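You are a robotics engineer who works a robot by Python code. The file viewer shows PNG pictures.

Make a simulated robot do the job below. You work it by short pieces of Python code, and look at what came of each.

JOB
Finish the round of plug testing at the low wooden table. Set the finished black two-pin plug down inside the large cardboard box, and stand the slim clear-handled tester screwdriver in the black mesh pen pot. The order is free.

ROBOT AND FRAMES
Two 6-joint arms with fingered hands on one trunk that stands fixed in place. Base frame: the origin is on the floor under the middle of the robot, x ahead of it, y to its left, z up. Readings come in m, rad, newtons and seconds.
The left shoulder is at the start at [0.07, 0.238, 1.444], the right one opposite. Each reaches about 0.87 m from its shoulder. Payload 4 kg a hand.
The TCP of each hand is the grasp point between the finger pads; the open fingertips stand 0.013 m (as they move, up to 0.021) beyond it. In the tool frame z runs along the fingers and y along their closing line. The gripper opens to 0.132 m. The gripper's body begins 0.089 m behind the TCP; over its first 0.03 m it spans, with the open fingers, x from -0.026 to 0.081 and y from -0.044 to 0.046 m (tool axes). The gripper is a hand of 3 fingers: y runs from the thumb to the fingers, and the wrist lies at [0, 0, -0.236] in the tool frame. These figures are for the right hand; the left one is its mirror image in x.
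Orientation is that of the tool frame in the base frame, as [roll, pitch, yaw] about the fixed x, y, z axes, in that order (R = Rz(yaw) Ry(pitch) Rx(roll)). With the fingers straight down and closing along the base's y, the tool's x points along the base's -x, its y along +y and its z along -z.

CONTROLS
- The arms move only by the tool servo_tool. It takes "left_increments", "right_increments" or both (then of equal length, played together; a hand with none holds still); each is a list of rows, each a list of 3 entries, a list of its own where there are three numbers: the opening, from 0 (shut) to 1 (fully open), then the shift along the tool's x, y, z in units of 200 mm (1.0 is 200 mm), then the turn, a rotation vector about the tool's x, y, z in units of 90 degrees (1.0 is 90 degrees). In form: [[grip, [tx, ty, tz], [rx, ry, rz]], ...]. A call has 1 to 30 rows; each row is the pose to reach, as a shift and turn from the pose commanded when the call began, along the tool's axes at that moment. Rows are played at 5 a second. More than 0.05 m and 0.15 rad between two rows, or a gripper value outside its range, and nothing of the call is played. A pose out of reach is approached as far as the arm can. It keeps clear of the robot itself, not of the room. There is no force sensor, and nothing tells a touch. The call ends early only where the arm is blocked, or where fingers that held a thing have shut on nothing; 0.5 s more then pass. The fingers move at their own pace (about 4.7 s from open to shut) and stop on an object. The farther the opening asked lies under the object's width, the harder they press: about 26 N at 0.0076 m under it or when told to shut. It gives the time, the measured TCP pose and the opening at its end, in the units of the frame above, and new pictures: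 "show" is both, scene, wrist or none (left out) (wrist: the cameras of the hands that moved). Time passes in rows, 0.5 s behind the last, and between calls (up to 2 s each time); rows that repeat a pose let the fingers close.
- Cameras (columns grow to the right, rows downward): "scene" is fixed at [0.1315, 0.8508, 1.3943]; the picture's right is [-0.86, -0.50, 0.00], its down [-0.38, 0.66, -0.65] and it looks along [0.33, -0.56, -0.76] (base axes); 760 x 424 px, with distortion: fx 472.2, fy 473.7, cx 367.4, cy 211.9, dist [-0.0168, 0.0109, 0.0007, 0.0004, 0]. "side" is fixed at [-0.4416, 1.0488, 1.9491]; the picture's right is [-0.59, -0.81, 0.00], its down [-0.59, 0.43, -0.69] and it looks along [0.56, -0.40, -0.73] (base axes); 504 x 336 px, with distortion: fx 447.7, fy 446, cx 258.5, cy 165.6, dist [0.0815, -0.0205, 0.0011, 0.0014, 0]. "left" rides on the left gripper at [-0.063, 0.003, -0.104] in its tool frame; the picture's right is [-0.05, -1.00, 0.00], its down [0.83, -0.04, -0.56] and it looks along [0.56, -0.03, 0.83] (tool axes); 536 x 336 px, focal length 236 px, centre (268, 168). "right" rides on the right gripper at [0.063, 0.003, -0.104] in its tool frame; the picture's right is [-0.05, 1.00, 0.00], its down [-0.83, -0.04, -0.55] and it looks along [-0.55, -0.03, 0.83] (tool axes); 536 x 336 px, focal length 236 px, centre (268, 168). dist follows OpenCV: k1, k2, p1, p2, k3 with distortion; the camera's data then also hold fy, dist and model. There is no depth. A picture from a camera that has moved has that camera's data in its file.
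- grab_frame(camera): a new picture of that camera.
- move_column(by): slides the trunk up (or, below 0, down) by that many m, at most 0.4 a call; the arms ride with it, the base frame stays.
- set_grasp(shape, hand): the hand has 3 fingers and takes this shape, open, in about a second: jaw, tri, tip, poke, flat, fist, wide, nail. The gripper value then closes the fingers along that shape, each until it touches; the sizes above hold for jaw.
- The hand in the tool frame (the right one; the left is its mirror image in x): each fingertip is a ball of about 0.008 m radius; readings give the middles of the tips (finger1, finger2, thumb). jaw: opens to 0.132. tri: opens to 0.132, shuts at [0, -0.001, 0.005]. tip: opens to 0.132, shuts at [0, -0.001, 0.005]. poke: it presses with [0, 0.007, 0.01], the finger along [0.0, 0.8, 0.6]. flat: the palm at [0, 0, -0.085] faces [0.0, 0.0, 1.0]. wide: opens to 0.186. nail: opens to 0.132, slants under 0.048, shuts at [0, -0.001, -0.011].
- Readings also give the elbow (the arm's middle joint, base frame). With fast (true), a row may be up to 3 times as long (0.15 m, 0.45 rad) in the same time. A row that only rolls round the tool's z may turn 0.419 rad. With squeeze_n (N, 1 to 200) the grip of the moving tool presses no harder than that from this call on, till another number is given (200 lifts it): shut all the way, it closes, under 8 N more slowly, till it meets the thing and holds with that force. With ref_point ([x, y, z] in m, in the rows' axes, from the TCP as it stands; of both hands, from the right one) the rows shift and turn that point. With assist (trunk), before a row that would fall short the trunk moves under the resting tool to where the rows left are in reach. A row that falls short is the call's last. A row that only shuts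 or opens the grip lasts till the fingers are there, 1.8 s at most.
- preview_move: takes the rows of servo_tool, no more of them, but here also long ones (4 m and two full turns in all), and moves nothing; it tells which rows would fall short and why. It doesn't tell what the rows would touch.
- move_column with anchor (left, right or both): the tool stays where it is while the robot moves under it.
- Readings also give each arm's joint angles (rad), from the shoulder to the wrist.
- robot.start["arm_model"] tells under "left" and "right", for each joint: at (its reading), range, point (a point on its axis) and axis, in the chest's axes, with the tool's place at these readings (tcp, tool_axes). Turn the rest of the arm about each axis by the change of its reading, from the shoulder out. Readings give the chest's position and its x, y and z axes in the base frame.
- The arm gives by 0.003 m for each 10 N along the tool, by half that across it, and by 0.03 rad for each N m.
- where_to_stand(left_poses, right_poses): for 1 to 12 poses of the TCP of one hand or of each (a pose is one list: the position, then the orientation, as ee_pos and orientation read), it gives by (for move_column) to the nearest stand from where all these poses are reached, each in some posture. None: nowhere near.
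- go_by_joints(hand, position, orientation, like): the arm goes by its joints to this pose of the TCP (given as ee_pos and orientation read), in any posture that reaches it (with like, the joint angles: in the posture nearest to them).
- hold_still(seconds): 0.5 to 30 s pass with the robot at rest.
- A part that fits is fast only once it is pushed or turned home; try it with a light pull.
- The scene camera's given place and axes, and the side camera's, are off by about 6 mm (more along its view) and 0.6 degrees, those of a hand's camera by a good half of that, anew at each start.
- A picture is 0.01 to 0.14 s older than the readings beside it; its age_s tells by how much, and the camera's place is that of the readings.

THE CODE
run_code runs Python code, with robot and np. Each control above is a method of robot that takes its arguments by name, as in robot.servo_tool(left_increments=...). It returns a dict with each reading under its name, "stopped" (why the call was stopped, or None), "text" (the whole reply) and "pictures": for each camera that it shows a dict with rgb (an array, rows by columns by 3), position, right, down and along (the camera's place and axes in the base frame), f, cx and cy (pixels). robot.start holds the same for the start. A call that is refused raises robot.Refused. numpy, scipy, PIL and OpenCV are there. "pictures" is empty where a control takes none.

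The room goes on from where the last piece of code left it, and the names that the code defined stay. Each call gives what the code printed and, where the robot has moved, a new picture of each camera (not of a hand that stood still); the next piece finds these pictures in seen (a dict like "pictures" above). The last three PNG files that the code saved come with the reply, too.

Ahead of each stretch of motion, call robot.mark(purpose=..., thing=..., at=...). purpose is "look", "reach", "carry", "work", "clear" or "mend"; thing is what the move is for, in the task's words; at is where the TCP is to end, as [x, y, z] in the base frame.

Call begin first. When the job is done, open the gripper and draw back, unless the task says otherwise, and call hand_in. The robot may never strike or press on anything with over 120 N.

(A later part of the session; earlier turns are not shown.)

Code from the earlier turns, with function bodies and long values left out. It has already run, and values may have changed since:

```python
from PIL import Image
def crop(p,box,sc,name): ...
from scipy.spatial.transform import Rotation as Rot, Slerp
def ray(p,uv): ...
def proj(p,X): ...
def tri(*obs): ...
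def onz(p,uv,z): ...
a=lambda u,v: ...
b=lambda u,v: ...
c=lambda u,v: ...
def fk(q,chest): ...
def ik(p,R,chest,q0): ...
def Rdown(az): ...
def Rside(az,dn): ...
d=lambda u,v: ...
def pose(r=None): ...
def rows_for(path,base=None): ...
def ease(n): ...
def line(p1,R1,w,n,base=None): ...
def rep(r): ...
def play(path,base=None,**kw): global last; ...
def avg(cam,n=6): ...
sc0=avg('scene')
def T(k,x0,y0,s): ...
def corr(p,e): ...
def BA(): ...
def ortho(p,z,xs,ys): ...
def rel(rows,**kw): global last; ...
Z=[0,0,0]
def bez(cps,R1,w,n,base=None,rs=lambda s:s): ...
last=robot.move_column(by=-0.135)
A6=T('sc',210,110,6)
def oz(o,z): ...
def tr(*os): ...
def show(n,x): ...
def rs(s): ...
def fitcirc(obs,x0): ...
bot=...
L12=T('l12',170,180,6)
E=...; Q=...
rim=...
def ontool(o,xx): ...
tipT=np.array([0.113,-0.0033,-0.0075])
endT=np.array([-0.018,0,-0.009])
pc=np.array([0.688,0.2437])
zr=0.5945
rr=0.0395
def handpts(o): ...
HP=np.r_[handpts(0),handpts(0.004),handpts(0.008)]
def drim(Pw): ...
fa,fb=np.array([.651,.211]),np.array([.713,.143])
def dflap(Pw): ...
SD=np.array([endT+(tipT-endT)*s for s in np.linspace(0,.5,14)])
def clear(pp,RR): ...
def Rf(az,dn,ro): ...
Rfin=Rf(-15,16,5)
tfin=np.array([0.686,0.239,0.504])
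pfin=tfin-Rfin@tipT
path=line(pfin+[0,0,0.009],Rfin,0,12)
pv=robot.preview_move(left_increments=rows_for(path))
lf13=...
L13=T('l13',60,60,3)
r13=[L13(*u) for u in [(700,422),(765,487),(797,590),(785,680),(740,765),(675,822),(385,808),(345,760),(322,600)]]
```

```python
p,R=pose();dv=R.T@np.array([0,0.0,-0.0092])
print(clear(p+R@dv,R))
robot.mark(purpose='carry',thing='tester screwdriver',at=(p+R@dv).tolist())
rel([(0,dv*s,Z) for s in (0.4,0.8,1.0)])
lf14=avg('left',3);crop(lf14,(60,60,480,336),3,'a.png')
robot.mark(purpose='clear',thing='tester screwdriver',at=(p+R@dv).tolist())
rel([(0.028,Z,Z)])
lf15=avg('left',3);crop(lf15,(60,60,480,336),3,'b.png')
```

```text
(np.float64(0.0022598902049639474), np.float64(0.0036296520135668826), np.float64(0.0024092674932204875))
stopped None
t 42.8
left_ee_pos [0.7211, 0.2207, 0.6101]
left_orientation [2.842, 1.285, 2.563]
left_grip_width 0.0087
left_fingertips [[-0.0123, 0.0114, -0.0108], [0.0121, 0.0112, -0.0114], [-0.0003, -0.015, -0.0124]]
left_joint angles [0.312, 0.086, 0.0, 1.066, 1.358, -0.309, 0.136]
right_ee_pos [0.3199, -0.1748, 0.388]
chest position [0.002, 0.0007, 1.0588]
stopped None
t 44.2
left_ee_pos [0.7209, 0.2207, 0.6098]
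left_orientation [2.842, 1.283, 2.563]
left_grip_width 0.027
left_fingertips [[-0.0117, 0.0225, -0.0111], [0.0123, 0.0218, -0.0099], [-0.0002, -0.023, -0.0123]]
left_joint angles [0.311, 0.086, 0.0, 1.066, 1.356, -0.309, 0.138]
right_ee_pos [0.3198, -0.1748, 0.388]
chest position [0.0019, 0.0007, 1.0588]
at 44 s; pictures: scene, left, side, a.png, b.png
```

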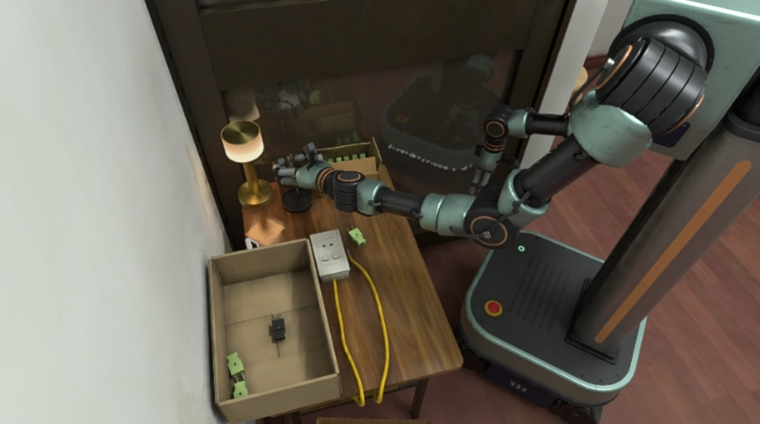

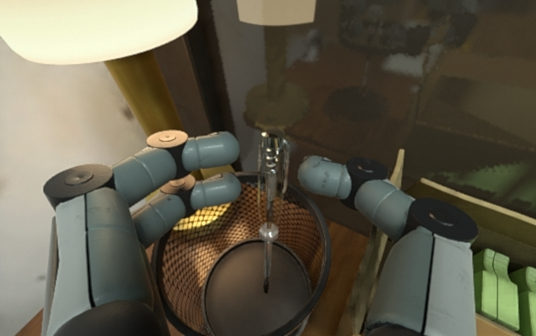

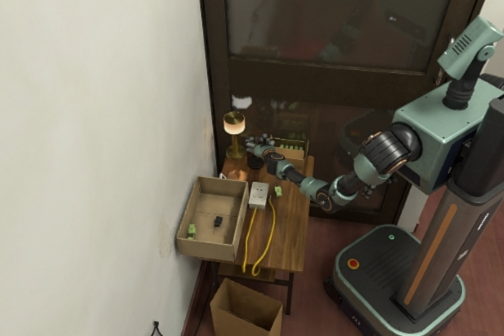

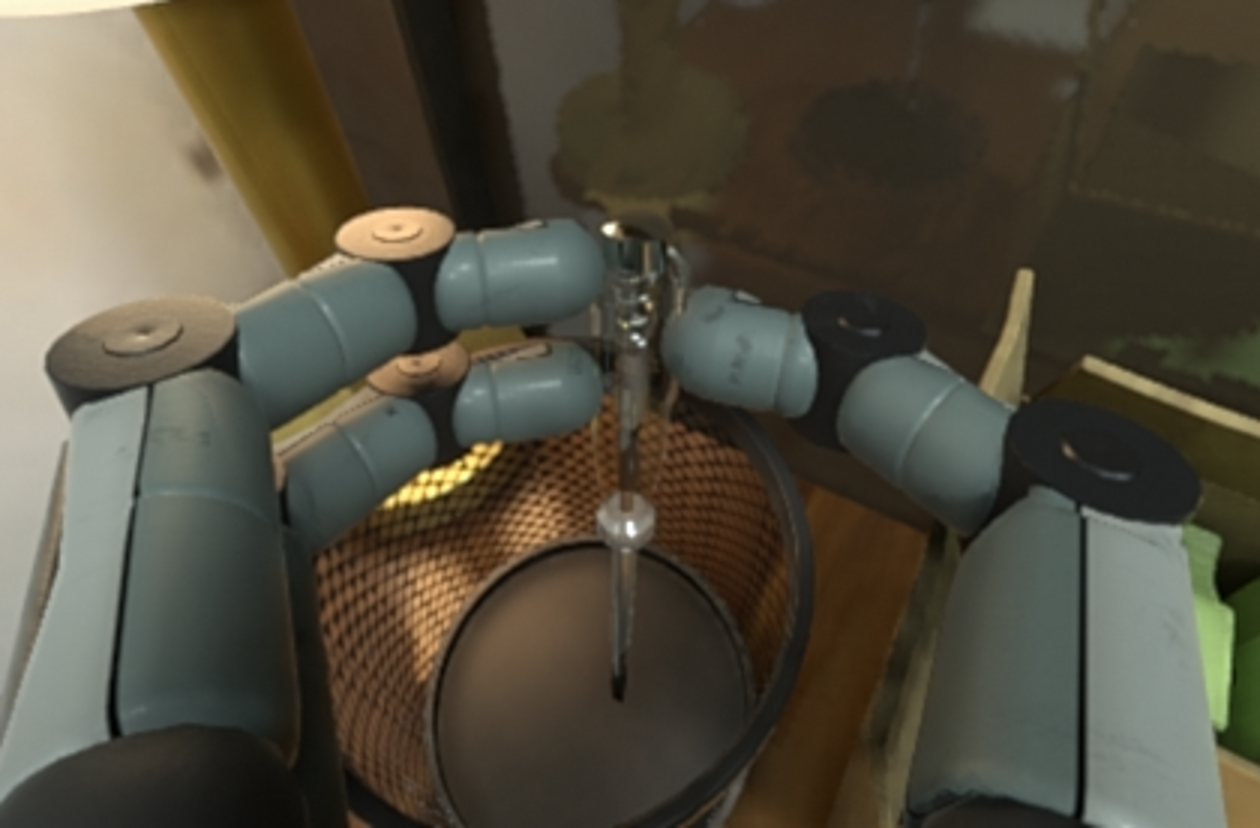

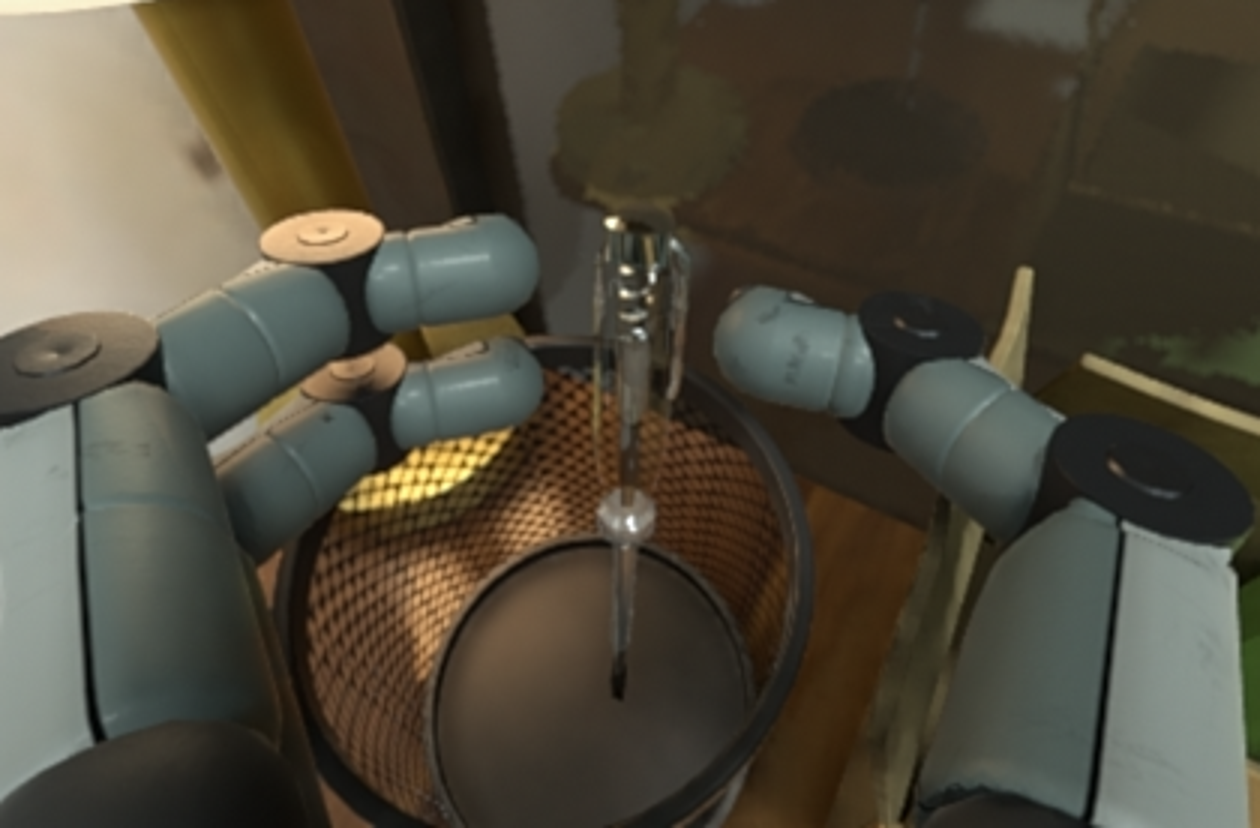

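```python
p,R=pose();goal=np.array([0.60,0.253,0.715])
path=line(goal,R,0.028,13);path=[(pp,RR,0.028 if i<4 else 0.132) for i,(pp,RR,w) in enumerate(path)]
for pp,RR,w in path[:5]: print(pp,np.array(clear(pp,RR))[:2])
pv=robot.preview_move(left_increments=rows_for(path));print(pv['text'])
if pv['text'].startswith('every row'):
    robot.mark(purpose='clear',thing='tester screwdriver',at=goal.tolist())
    play(path)
    lf16=avg('left');sc16=avg('scene');crop(lf16,(120,60,420,300),4,'a.png')
    Image.fromarray(np.hstack([sc0['rgb'][110:424,200:420],sc16['rgb'][110:424,200:420]])).resize((1320,942),Image.BICUBIC).save('b.png')
```

```text
[0.7191 0.2212 0.6113] [0.0049 0.0035]
[0.714  0.2225 0.6158] [0.0095 0.0069]
[0.7057 0.2248 0.623 ] [0.0163 0.0135]
[0.6948 0.2277 0.6325] [0.0246 0.0226]
[0.6819 0.2311 0.6437] [0.0342 0.0345]
every row is in reach
left fingertips at the last pose, as now bent (base frame): [[0.599, 0.275, 0.732], [0.594, 0.278, 0.709], [0.583, 0.234, 0.717]]
stopped None
t 47.1
left_ee_pos [0.5995, 0.2522, 0.7154]
left_orientation [2.845, 1.284, 2.566]
left_grip_width 0.13
left_fingertips [[-0.0122, 0.0742, 0.0055], [0.0118, 0.0741, 0.0051], [0.0004, -0.0752, 0.0041]]
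left_joint angles [-0.119, 0.298, 0.0, 1.885, 0.663, -0.485, 1.114]
right_ee_pos [0.3199, -0.1748, 0.3881]
chest position [0.0012, 0.0013, 1.0595]
at 47 s; pictures: scene, left, side, a.png, b.png
```

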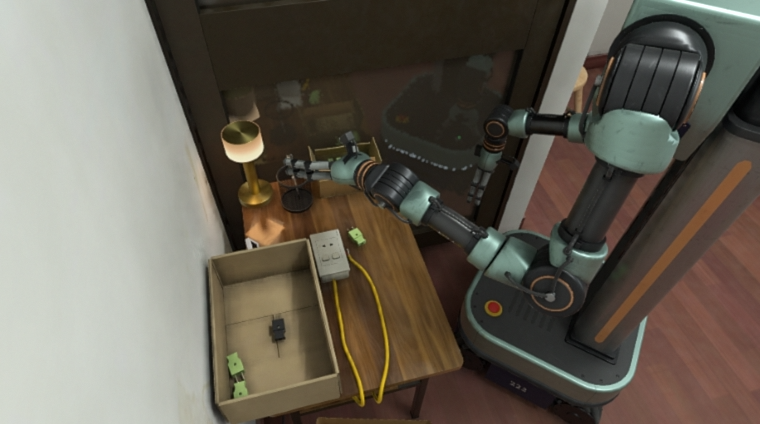

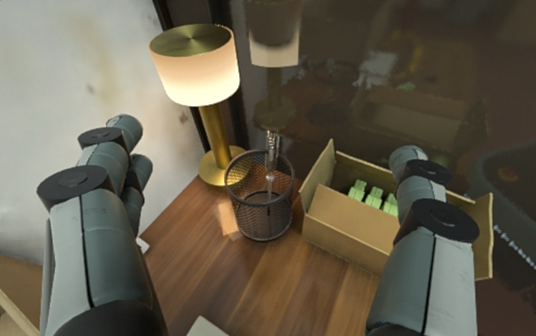

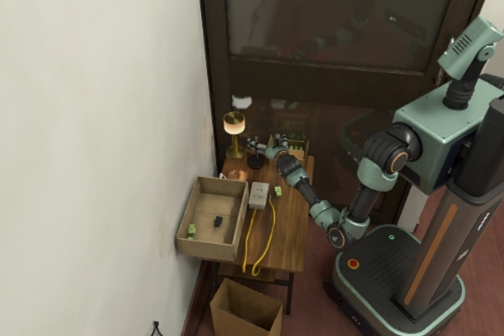

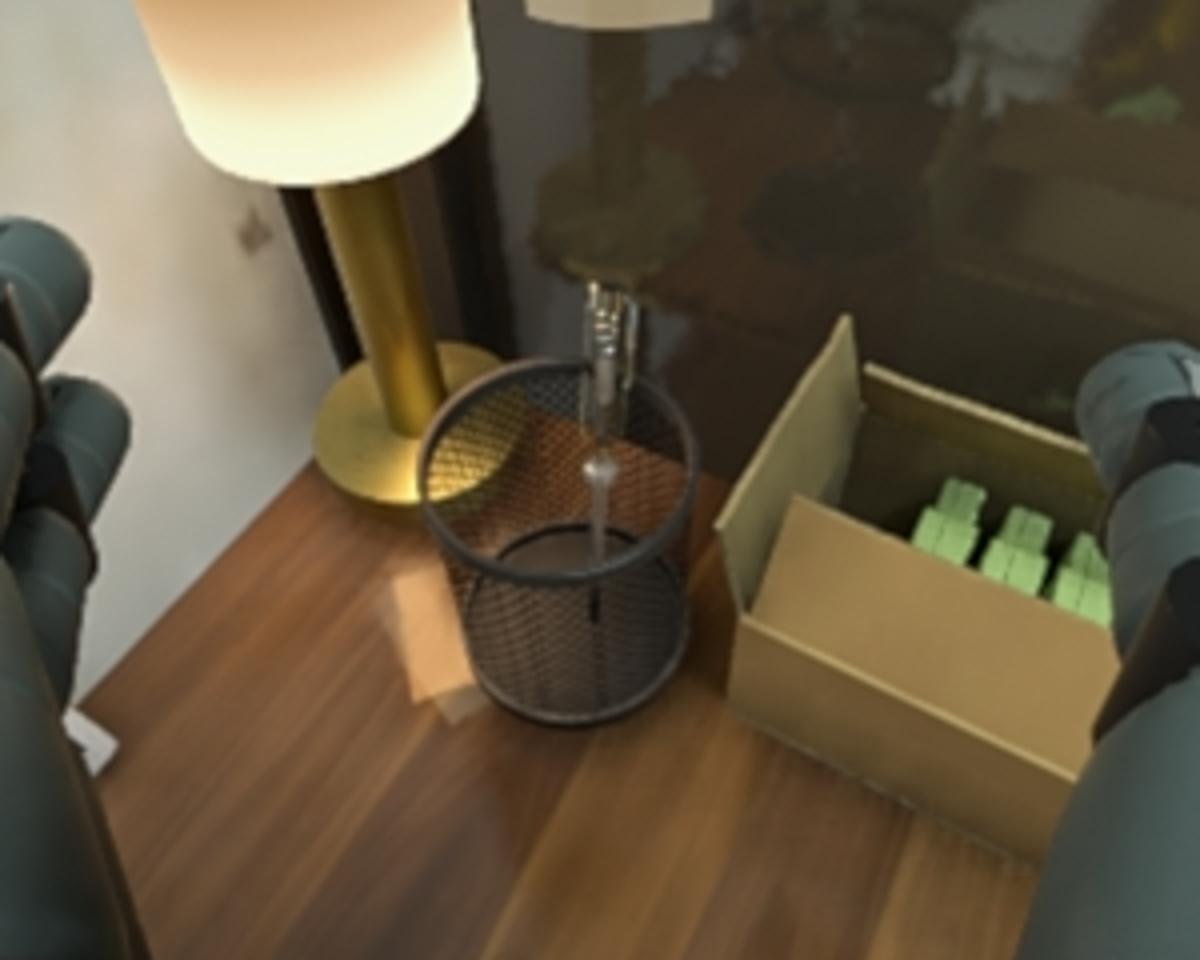

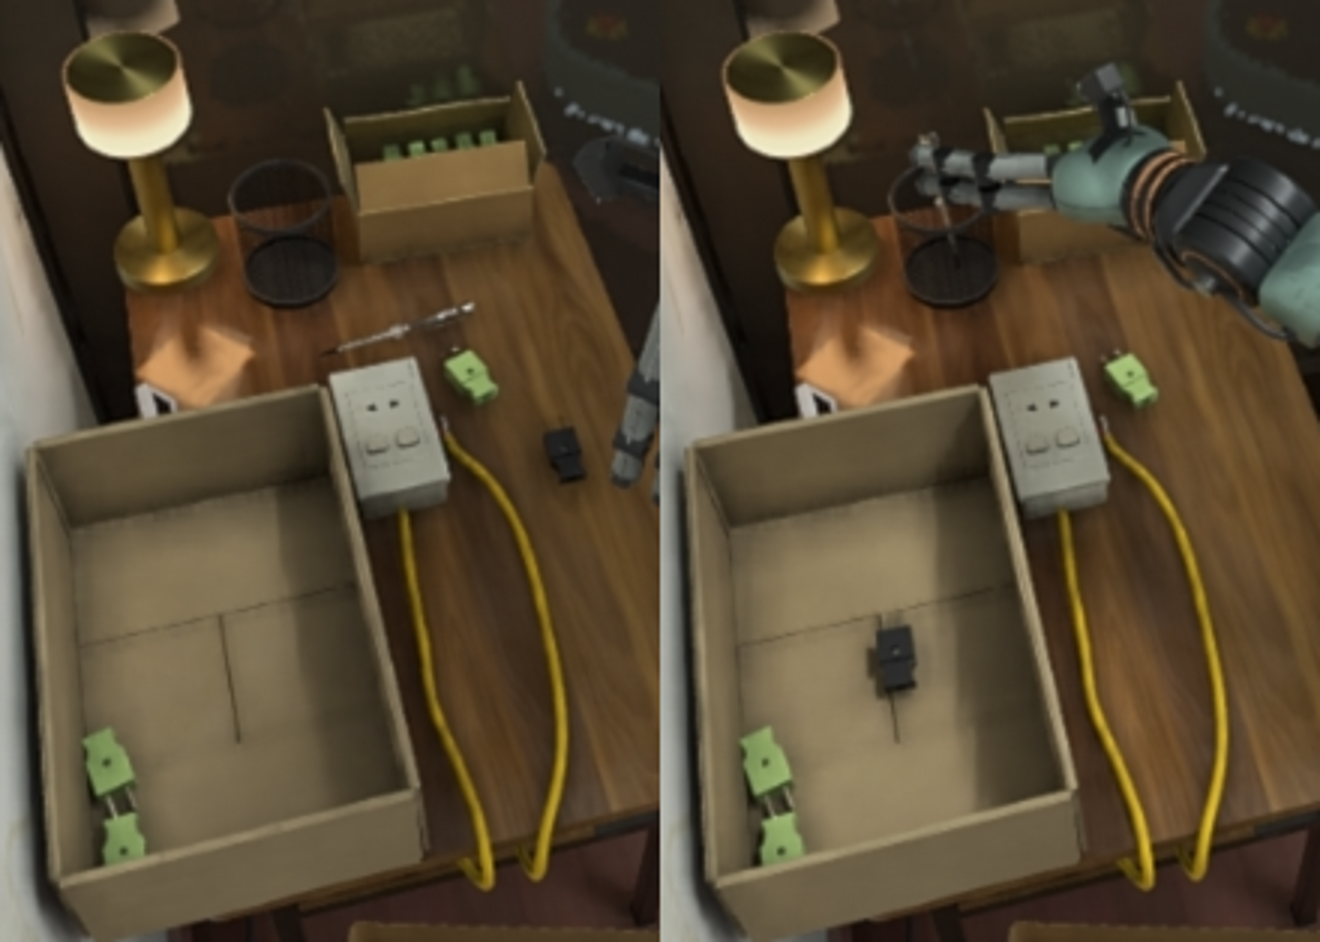

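Request:
hand_in()

```text
Handed in.
```

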